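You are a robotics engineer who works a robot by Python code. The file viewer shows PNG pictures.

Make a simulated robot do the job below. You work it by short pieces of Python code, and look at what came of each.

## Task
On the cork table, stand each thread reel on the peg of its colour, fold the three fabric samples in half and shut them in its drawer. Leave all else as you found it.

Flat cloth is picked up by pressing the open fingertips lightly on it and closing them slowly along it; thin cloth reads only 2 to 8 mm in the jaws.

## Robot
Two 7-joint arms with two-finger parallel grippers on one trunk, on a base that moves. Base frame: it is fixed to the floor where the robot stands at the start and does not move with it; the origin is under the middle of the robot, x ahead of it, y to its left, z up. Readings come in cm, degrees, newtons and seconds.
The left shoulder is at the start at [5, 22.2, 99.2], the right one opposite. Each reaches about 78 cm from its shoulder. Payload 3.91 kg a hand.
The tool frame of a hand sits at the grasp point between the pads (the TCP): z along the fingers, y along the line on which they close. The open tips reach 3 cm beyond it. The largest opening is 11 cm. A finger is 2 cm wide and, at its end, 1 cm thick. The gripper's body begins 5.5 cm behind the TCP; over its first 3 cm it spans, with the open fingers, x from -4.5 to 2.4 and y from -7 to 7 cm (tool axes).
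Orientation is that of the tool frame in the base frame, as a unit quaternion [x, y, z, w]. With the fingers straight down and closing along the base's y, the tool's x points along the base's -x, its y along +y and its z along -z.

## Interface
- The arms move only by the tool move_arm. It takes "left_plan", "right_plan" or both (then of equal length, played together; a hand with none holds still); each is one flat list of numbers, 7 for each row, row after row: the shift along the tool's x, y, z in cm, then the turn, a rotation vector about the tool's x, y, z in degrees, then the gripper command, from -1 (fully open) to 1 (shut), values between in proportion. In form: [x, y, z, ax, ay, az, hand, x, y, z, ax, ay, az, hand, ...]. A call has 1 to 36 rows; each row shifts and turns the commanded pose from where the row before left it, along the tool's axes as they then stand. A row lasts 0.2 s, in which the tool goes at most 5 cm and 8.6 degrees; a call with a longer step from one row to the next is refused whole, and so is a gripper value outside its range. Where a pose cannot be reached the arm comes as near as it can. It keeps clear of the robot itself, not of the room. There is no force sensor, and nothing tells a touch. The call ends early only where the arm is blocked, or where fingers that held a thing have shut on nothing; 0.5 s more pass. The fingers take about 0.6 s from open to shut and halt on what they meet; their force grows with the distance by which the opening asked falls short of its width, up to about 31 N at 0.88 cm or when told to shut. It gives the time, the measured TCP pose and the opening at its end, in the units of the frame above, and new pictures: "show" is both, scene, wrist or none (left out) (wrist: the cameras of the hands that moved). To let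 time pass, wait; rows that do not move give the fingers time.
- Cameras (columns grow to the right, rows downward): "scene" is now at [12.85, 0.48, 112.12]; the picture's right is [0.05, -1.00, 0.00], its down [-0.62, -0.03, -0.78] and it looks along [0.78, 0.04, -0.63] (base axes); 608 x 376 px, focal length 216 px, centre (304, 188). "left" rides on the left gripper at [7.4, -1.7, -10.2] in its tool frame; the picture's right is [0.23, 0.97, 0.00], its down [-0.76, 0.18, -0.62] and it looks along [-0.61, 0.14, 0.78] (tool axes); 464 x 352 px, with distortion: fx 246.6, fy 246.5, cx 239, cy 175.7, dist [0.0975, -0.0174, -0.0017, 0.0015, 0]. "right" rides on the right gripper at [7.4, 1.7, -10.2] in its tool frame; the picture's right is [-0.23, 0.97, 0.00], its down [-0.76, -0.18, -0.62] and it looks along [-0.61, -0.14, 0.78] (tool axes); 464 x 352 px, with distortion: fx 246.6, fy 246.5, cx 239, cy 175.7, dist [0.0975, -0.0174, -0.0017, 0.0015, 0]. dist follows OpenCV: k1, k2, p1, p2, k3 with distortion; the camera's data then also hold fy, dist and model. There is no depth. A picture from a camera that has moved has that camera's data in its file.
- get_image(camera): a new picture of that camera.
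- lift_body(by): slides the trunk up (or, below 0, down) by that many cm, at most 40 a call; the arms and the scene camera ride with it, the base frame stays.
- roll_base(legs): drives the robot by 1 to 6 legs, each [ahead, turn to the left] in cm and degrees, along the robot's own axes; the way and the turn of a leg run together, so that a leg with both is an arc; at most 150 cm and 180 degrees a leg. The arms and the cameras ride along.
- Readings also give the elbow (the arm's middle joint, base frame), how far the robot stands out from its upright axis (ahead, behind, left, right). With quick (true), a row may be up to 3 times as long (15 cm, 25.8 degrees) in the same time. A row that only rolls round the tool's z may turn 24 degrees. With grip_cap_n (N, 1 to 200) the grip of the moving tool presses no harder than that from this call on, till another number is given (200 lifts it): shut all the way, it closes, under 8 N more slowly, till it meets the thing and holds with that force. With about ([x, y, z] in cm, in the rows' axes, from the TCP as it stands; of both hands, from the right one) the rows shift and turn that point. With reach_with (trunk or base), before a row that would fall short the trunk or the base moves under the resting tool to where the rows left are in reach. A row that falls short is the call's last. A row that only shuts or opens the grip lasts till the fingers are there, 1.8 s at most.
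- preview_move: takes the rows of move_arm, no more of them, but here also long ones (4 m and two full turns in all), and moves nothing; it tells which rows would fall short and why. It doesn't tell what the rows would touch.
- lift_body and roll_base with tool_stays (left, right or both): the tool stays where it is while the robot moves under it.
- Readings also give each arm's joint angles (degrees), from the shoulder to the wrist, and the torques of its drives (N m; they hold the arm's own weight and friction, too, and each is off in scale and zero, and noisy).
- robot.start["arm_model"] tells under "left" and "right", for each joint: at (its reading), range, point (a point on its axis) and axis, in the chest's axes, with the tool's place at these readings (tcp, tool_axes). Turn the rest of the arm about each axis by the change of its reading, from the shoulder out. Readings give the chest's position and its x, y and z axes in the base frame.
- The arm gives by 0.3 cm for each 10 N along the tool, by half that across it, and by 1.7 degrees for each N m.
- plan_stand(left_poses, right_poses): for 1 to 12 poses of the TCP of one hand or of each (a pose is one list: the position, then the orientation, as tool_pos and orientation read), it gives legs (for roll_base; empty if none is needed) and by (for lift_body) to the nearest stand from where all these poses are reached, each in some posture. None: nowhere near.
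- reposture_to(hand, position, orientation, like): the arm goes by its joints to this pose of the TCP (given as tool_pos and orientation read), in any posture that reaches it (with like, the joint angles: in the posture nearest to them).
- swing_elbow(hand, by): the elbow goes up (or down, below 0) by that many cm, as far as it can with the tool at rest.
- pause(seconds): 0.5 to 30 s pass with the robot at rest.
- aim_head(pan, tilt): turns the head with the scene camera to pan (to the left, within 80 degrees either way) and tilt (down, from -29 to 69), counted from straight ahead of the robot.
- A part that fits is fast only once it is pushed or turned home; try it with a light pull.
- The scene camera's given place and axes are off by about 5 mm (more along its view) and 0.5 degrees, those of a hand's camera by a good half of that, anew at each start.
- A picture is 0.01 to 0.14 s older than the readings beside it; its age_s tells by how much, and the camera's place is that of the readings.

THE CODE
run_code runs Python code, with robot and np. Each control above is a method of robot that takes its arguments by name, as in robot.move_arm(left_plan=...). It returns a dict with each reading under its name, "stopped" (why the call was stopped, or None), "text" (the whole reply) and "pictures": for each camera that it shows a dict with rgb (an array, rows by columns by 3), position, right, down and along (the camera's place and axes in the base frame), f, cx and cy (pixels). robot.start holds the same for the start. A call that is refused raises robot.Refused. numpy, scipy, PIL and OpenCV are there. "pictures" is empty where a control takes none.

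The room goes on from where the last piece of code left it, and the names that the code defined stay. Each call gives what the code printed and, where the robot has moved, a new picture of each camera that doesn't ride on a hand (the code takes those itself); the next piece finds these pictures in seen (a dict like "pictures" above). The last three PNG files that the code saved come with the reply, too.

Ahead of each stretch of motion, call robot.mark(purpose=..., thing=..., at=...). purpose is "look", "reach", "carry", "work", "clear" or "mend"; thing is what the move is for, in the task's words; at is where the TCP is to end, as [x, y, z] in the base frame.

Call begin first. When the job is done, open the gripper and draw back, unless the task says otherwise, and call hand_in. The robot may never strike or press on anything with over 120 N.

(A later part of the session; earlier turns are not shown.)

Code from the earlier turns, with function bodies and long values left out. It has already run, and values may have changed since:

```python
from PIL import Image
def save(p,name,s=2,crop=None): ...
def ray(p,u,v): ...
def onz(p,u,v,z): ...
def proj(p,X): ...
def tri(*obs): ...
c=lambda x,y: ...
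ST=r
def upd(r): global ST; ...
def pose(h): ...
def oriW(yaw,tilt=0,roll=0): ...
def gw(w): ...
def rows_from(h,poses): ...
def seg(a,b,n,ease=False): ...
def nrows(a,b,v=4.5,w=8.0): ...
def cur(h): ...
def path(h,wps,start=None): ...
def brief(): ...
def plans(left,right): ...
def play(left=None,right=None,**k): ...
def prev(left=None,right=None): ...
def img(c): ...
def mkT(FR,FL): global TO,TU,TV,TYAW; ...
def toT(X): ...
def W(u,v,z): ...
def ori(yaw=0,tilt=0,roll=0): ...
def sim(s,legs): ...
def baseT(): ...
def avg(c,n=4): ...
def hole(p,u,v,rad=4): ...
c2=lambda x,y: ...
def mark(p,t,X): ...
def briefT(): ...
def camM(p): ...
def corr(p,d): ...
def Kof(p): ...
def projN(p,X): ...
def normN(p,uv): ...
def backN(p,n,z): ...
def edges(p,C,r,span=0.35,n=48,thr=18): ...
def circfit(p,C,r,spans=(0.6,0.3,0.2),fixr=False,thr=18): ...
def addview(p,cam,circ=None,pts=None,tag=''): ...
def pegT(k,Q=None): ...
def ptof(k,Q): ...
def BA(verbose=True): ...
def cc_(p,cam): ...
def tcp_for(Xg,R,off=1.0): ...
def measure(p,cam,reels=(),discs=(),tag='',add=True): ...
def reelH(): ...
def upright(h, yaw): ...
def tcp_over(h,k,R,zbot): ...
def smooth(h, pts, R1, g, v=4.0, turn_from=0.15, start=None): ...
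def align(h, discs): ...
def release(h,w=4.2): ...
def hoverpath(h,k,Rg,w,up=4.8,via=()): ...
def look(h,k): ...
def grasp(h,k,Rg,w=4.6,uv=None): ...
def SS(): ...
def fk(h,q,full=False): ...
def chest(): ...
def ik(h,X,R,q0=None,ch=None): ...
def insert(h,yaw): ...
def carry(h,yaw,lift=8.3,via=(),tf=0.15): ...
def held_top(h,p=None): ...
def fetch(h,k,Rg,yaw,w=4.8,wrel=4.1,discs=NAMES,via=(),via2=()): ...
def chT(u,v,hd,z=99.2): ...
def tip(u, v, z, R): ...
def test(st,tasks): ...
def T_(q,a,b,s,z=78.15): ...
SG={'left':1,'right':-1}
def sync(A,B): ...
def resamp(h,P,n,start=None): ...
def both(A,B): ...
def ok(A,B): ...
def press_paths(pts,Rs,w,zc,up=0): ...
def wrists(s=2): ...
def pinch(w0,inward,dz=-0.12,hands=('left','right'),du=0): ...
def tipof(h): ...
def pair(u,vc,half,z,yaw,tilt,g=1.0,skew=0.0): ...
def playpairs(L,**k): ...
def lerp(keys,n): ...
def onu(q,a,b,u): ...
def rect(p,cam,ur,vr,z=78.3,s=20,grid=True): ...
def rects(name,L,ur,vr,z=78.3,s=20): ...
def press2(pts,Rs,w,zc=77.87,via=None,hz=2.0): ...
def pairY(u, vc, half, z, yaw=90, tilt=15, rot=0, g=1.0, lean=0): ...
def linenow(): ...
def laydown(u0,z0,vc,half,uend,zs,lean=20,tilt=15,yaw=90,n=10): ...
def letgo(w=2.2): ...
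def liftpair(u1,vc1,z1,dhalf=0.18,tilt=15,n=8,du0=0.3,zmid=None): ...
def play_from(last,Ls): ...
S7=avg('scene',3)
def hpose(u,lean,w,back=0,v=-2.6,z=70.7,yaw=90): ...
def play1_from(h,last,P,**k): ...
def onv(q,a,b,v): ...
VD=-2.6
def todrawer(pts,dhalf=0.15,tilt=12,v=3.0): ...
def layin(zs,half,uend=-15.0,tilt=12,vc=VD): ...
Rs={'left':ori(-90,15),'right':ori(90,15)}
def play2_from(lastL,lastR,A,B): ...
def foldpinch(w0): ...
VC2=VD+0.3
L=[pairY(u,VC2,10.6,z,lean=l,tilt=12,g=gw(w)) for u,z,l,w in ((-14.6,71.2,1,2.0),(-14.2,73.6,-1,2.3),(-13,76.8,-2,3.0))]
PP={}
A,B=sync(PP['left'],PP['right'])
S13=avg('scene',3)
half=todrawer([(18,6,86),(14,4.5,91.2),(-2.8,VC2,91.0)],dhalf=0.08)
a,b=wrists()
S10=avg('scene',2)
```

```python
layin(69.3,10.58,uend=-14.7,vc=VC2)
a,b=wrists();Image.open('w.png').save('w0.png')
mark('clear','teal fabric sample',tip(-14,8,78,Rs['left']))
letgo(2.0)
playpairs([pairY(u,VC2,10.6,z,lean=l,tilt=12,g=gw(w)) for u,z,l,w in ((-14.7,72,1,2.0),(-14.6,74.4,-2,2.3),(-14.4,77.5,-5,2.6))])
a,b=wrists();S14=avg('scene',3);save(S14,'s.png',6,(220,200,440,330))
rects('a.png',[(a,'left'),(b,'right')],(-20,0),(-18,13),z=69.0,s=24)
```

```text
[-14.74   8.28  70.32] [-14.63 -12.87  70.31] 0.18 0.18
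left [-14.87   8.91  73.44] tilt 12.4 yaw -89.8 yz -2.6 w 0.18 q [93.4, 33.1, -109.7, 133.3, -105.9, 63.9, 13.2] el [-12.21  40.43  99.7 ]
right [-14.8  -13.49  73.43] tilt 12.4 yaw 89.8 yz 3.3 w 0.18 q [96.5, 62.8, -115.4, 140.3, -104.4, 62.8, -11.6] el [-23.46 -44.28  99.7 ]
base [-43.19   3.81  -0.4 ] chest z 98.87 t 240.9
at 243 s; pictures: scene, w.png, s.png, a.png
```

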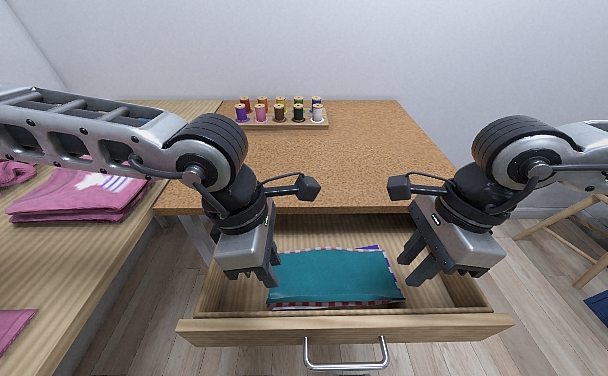

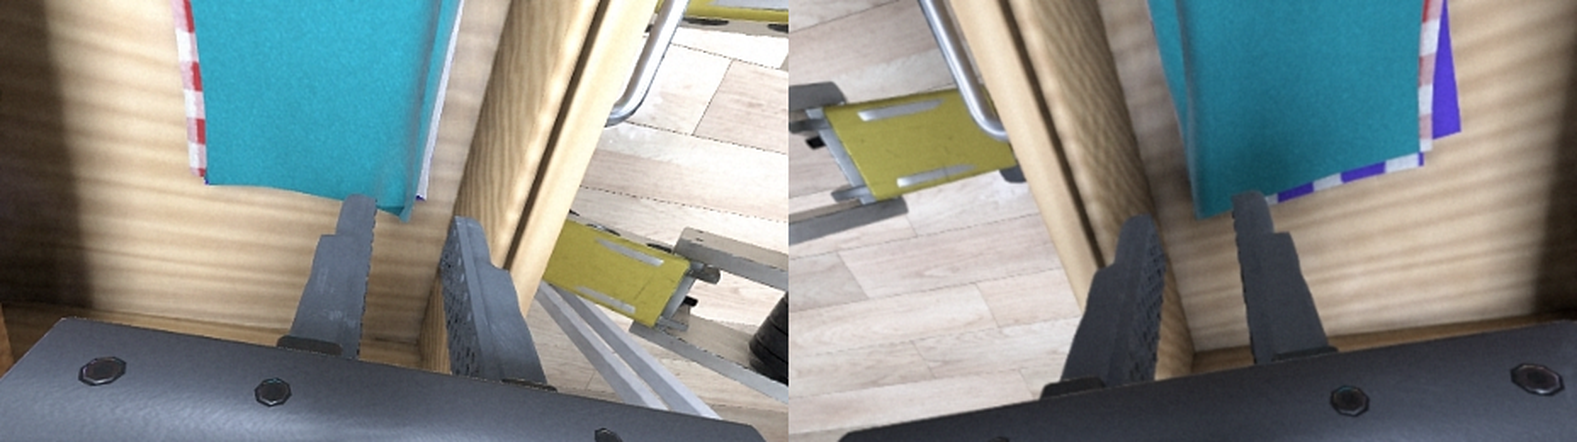

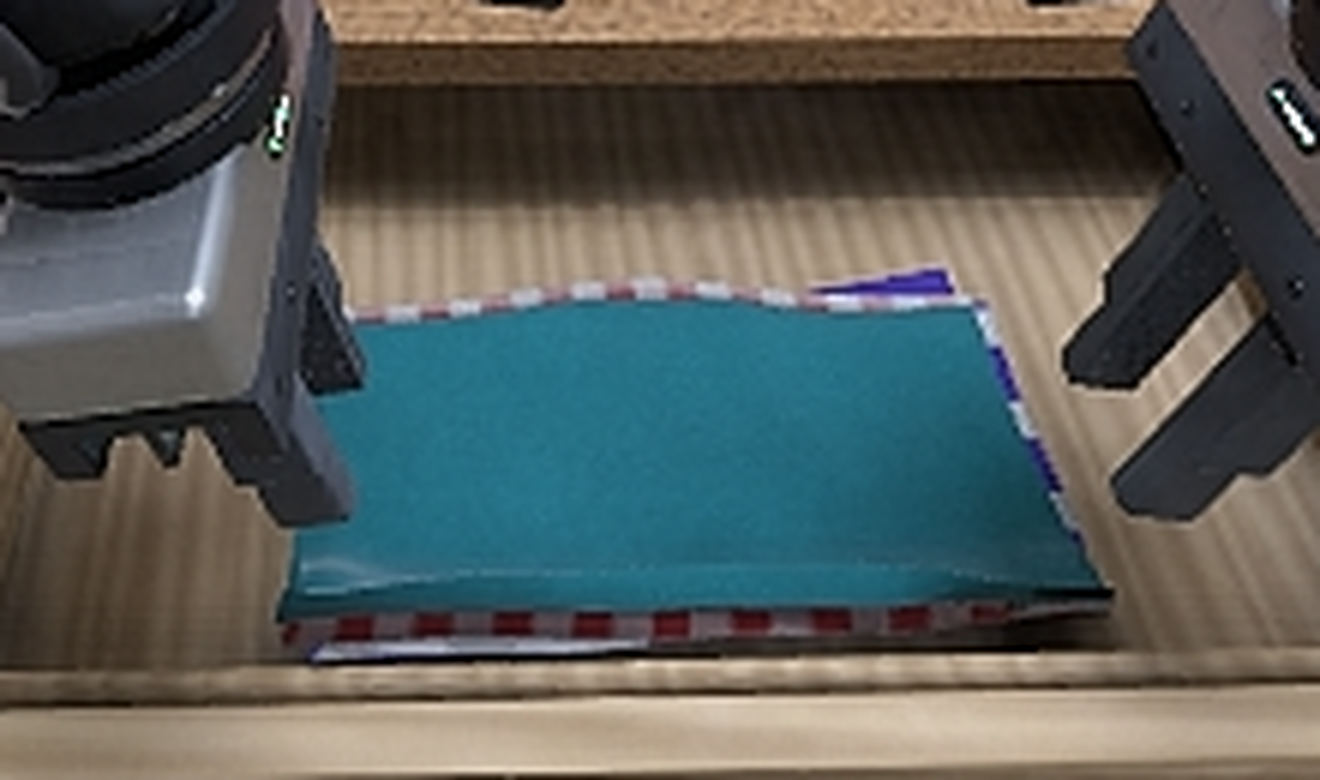

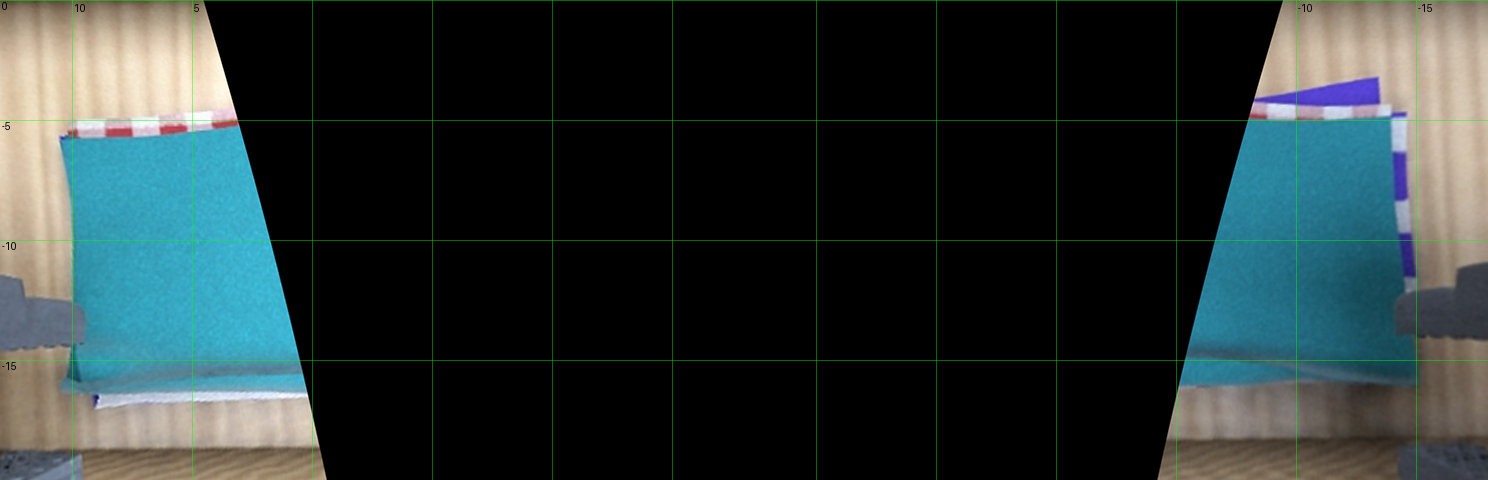

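```python
qa,qb,qs=cc_(a,'left'),cc_(b,'right'),cc_(S14,'scene')
print('teal fold corners',toT(tri((qa,409/1.7,220/1.7),(qs,220+277/6,200+612/6))[0]),toT(tri((qb,(1199-788.8)/1.7,219/1.7),(qs,220+1113/6,200+590/6))[0]))
print('bar',toT(onz(qb,(945-788.8)/1.7,50/1.7,70.7)),toT(onz(qa,655/1.7,55/1.7,70.7)),toT(onz(qs,346,367,70.7)))
```

```text
teal fold corners [-16.01   9.99  70.47] [-15.63 -14.64  70.74]
bar [-25.27  -5.08  70.7 ] [-25.35   0.49  70.7 ] [-25.05  -2.66  70.7 ]
at 243 s; pictures: none, as the robot has not moved
```

View /workdir/runs/start0/w0.png

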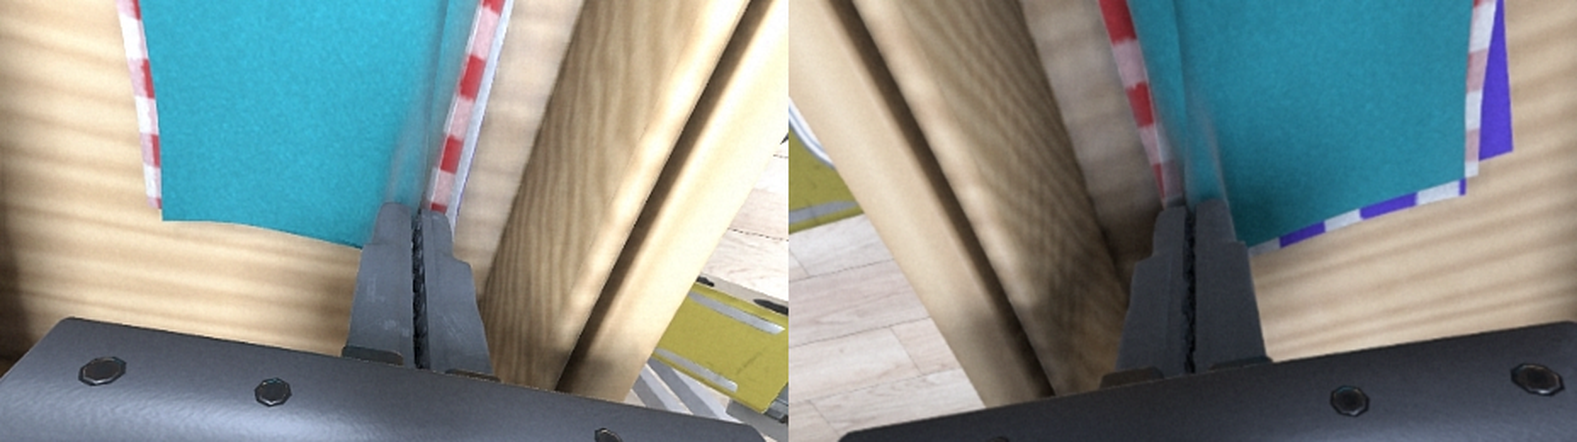

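```python
ub=-25.3
E=hpose(ub,-8,2.2,8.5)
P=smooth('right',[tip(-17,-10,79.6,ori(90,5)),E[0]+[0,0,0.8],E[0]],E[1],gw(2.2),3.2,0)+[hpose(ub,-7,2.2,5.5),hpose(ub,-6,2.2,2.8),hpose(ub,-5,2.2,0.8),hpose(ub,-5,2.2,0)]
Rl=ori(-70,10)
PLl=smooth('left',[tip(-13,11,83,Rl),tip(-8,27,88,Rl)],Rl,-1.0,3.5,0.1)
A,B=sync(PLl,P);ok(A,B)
mark('reach','drawer handle',P[-1][0])
play(A,B);briefT();print(ST['right_joint torques'],toT(pose('right')[0])-toT(P[-1][0]))
b=avg('right',2);save(b,'r.png',2);S15=avg('scene',2);save(S15,'s.png',2.5)
```

```text
left [-8.16 27.48 91.05] tilt 10.1 yaw -70.1 yz 0.0 w 11.0 q [113.7, 69.1, -93.8, 123.6, -70.2, 90.7, -13.8] el [-26.62  52.98 103.9 ]
right [-25.14  -2.61  71.93] tilt 5.3 yaw 90.1 yz -5.3 w 2.3 q [98.5, 15.9, -118.2, 140.7, -100.4, 64.7, 33.4] el [ -9.59 -25.11 102.4 ]
base [-43.19   3.81  -0.4 ] chest z 99.03 t 245.1
[8.28, 0.66, 3.08, 1.51, -0.06, -0.1, 0.05] [ 0.05 -0.01 -0.07]
at 245 s; pictures: scene, r.png, s.png
```

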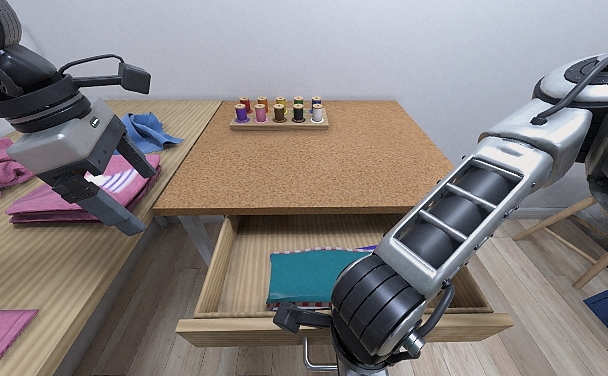

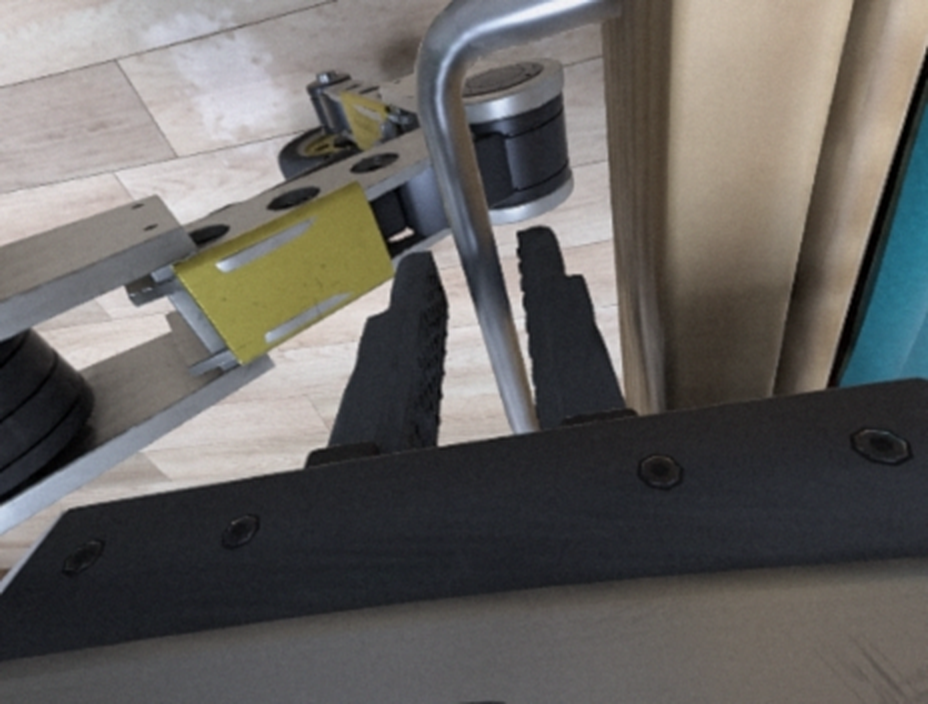

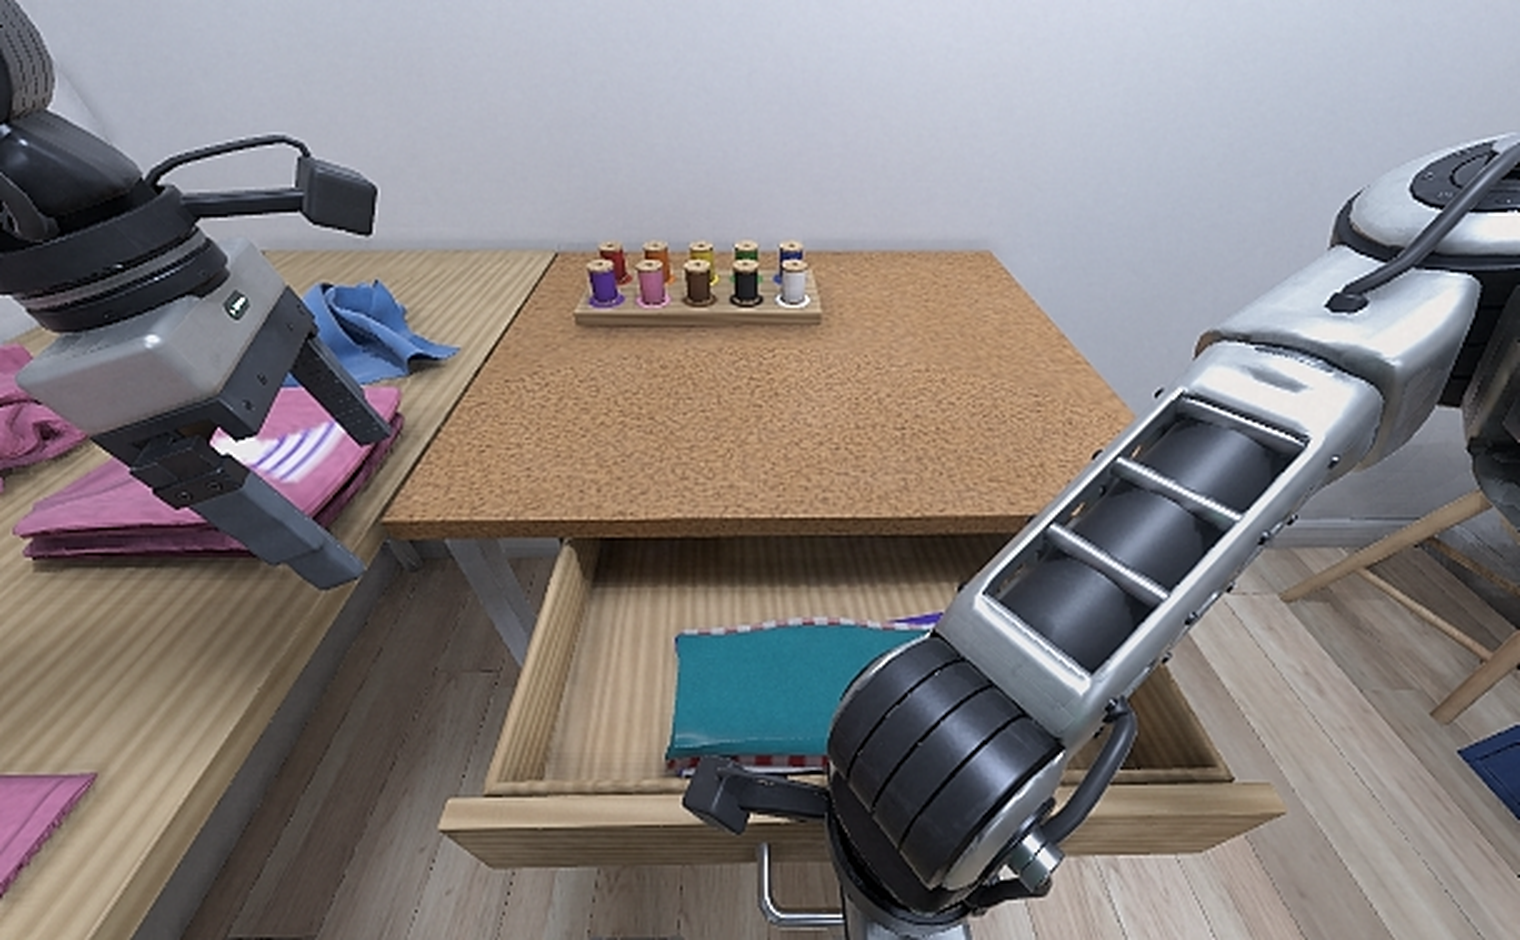

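```python
us=[-24.9,-24.0,-22.6,-20.7,-18.5,-16.2,-13.9,-11.6,-9.4,-7.3,-5.5,-4.0,-2.9,-2.1,-1.65]
Push=[hpose(u,float(np.interp(u,[-24.5,-6],[-5,25])),1.6) for u in us]
ok(None,Push);mark('work','drawer',Push[-1][0])
play(None,Push);briefT();print(ST['right_joint torques'],toT(pose('right')[0])-toT(Push[-1][0]))
b=avg('right',2);save(b,'r.png',2);S16=avg('scene',2);save(S16,'s.png',2.5)
```

```text
left [-8.21 27.47 91.06] tilt 10.1 yaw -70.2 yz 0.0 w 11.0 q [113.6, 69.2, -93.9, 123.7, -70.4, 90.5, -13.8] el [-26.62  52.98 104.  ]
right [-2.8  -2.61 71.85] tilt 24.4 yaw 90.4 yz 24.4 w 1.76 q [103.5, 19.3, -124.9, 118.1, -120.2, 62.4, 18.8] el [-10.47 -27.04 104.7 ]
base [-43.19   3.81  -0.4 ] chest z 99.14 t 248.6
[13.63, 2.99, 4.5, -6.27, -2.63, 1.16, 0.07] [-0.6  -0.01 -0.03]
at 249 s; pictures: scene, r.png, s.png
```

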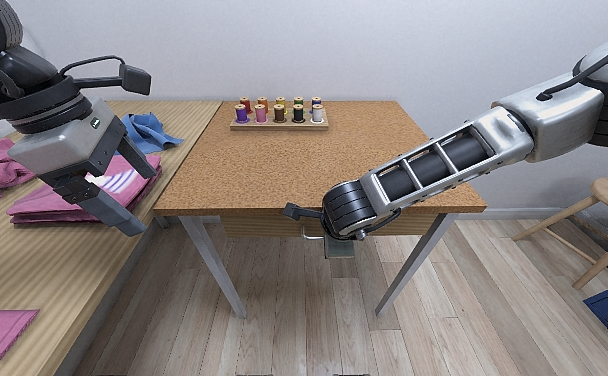

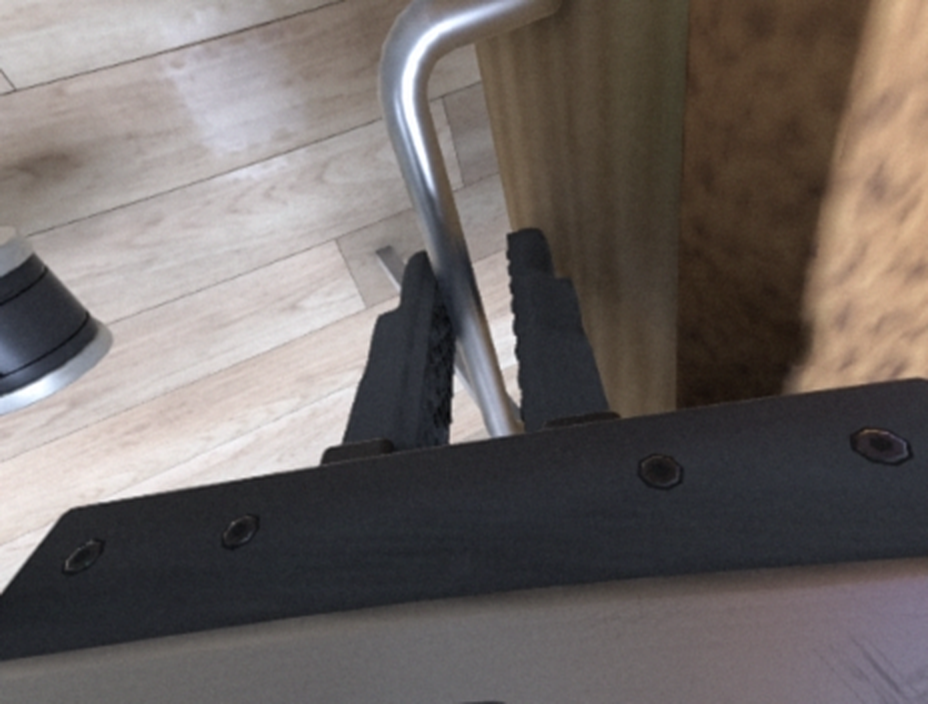

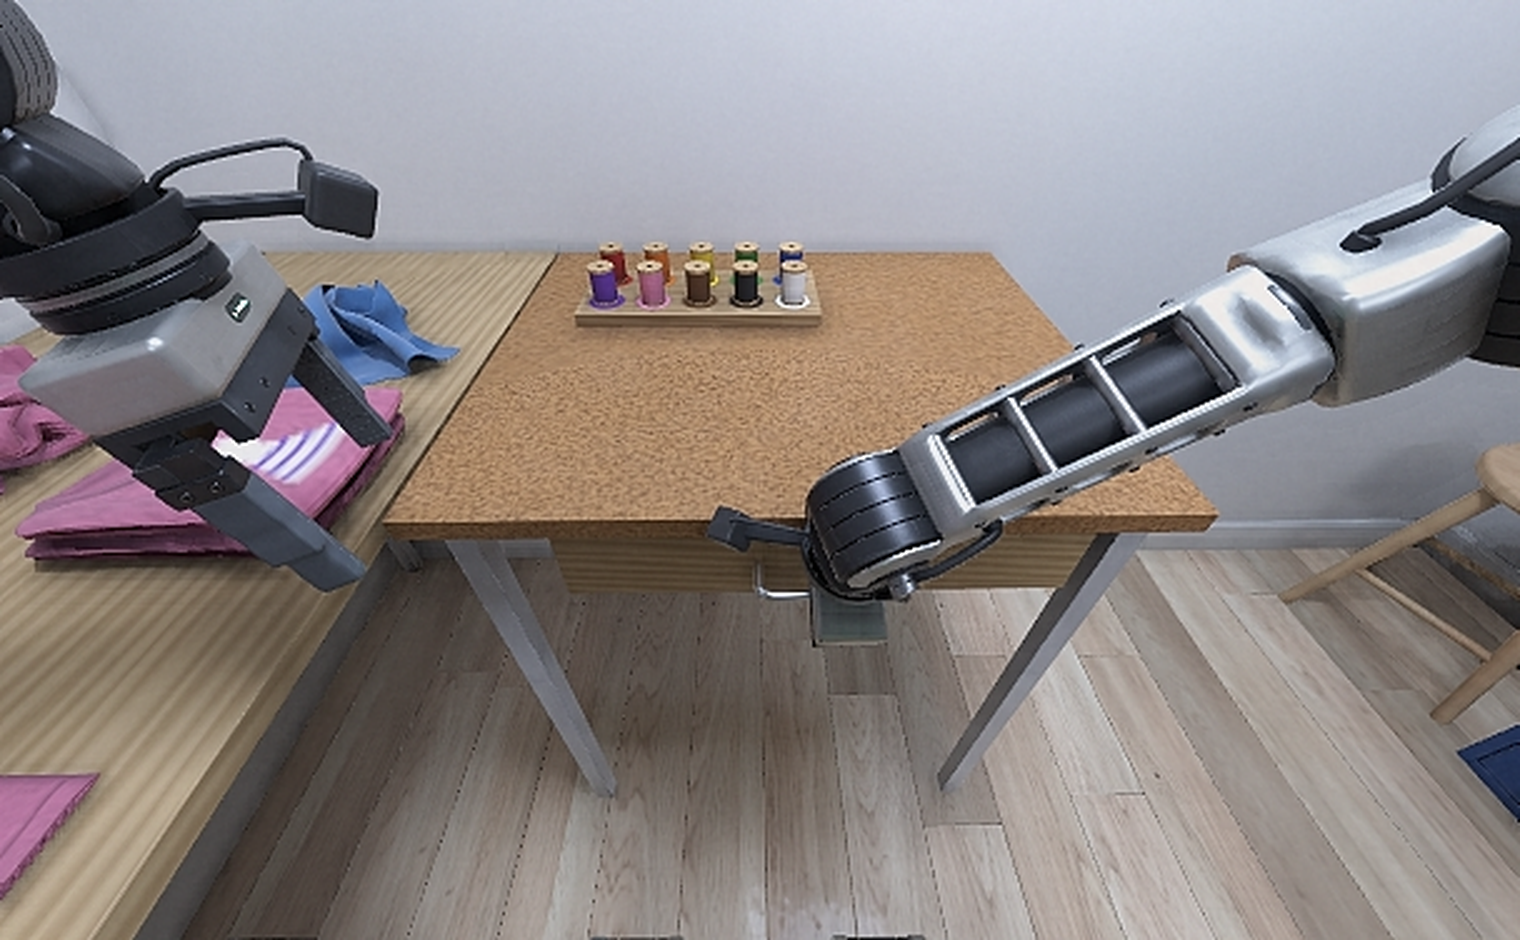

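```python
p0=toT(pose('right')[0]);Q=[hpose(-1.35,25,1.6)]
play1_from('right',Push[-1],Q);print('moved',toT(pose('right')[0])-p0,ST['right_joint torques'],ST['right_grip_width'])
P=[hpose(-2.65,25,2.3),hpose(-2.65,25,2.3,1.5),hpose(-2.65,25,2.4,4.2),hpose(-2.65,24,2.6,7.5)]
Rr=ori(70,10)
P+=smooth('right',[tip(-9,-8,83,Rr),tip(-10,-22,88,Rr)],Rr,-1.0,4.0,0.25,start=P[-1])
ok(None,P);mark('clear','drawer',P[-1][0])
play1_from('right',Q[-1],P);briefT()
S17=avg('scene',4);save(S17,'s.png',2.5)
Image.fromarray(np.vstack([S7['rgb'][200:250,200:470],S17['rgb'][200:250,200:470]])).resize((1350,500),Image.LANCZOS).save('cmp.png')
save(S17,'reels.png',11,(220,88,340,138))
```

```text
moved [ 0.05 -0.    0.  ] [15.09, 4.4, 4.52, -8.96, -3.66, 1.34, 0.08] 1.84
left [-8.17 27.51 91.01] tilt 10.1 yaw -70.1 yz 0.0 w 11.0 q [113.7, 69.2, -93.8, 123.6, -70.2, 90.7, -13.8] el [-26.62  52.98 103.9 ]
right [-10.37 -22.67  91.09] tilt 10.4 yaw 70.0 yz -0.1 w 11.0 q [132.0, 74.5, -112.5, 126.4, -67.1, 88.5, -19.0] el [-30.87 -46.73 105.  ]
base [-43.19   3.81  -0.4 ] chest z 99.02 t 252.0
at 252 s; pictures: scene, s.png, cmp.png, reels.png
```

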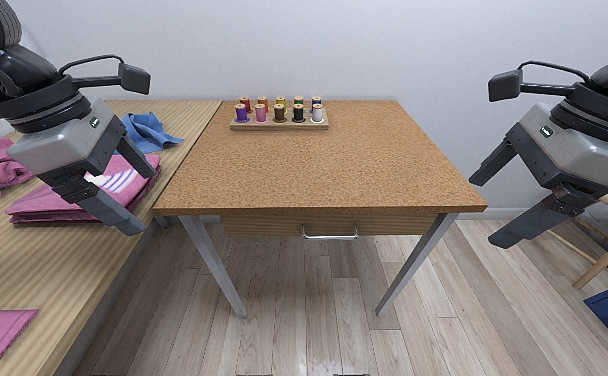

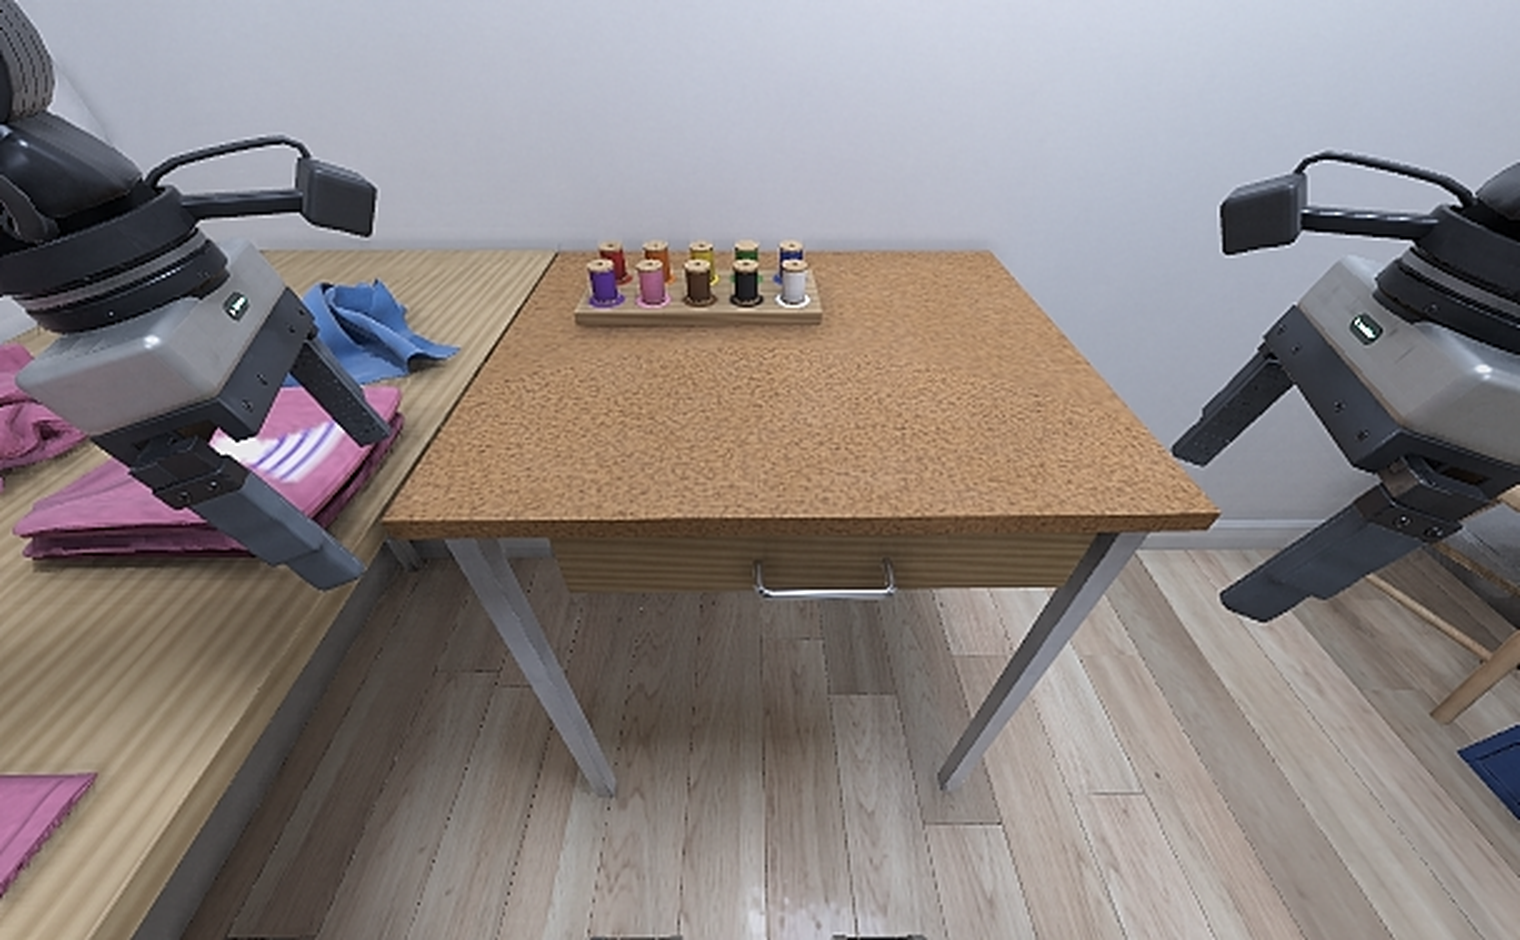

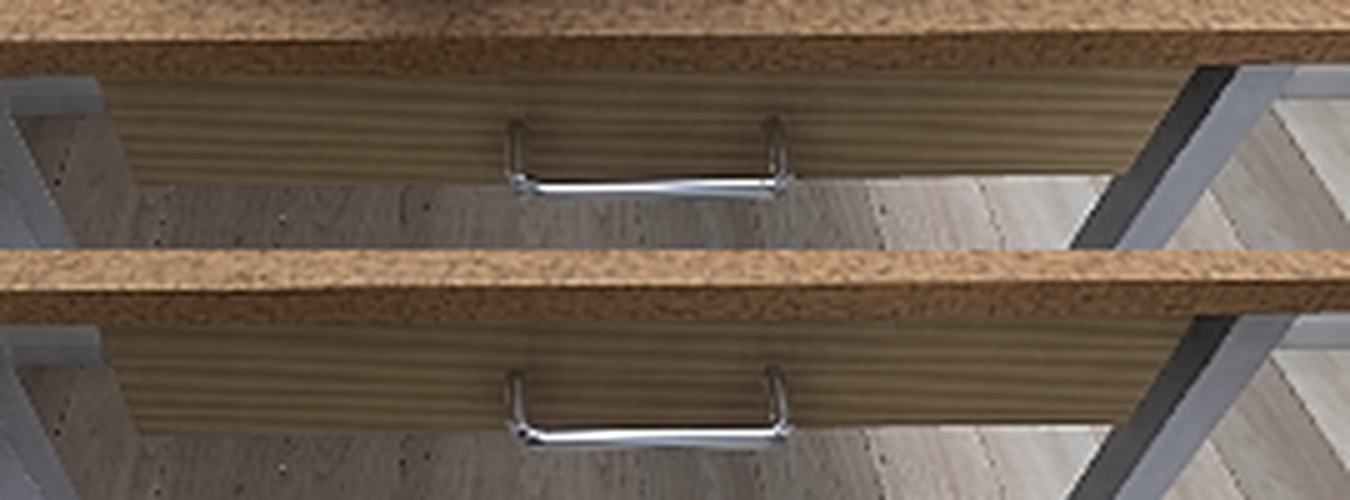

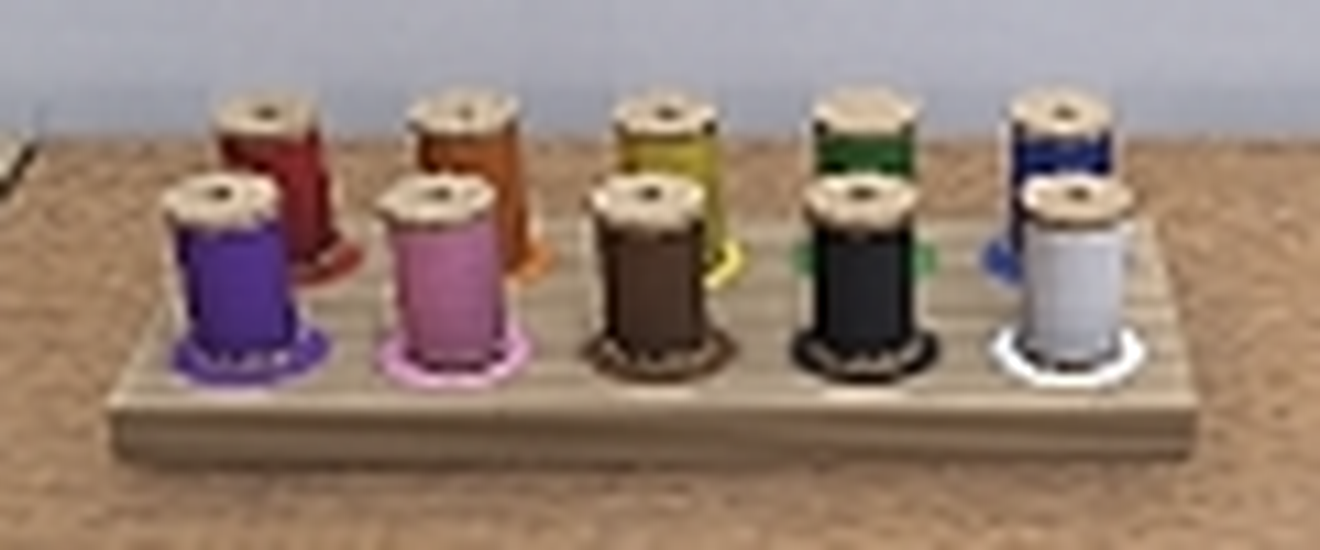

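Request:
hand_in()

```text
Handed in.
```

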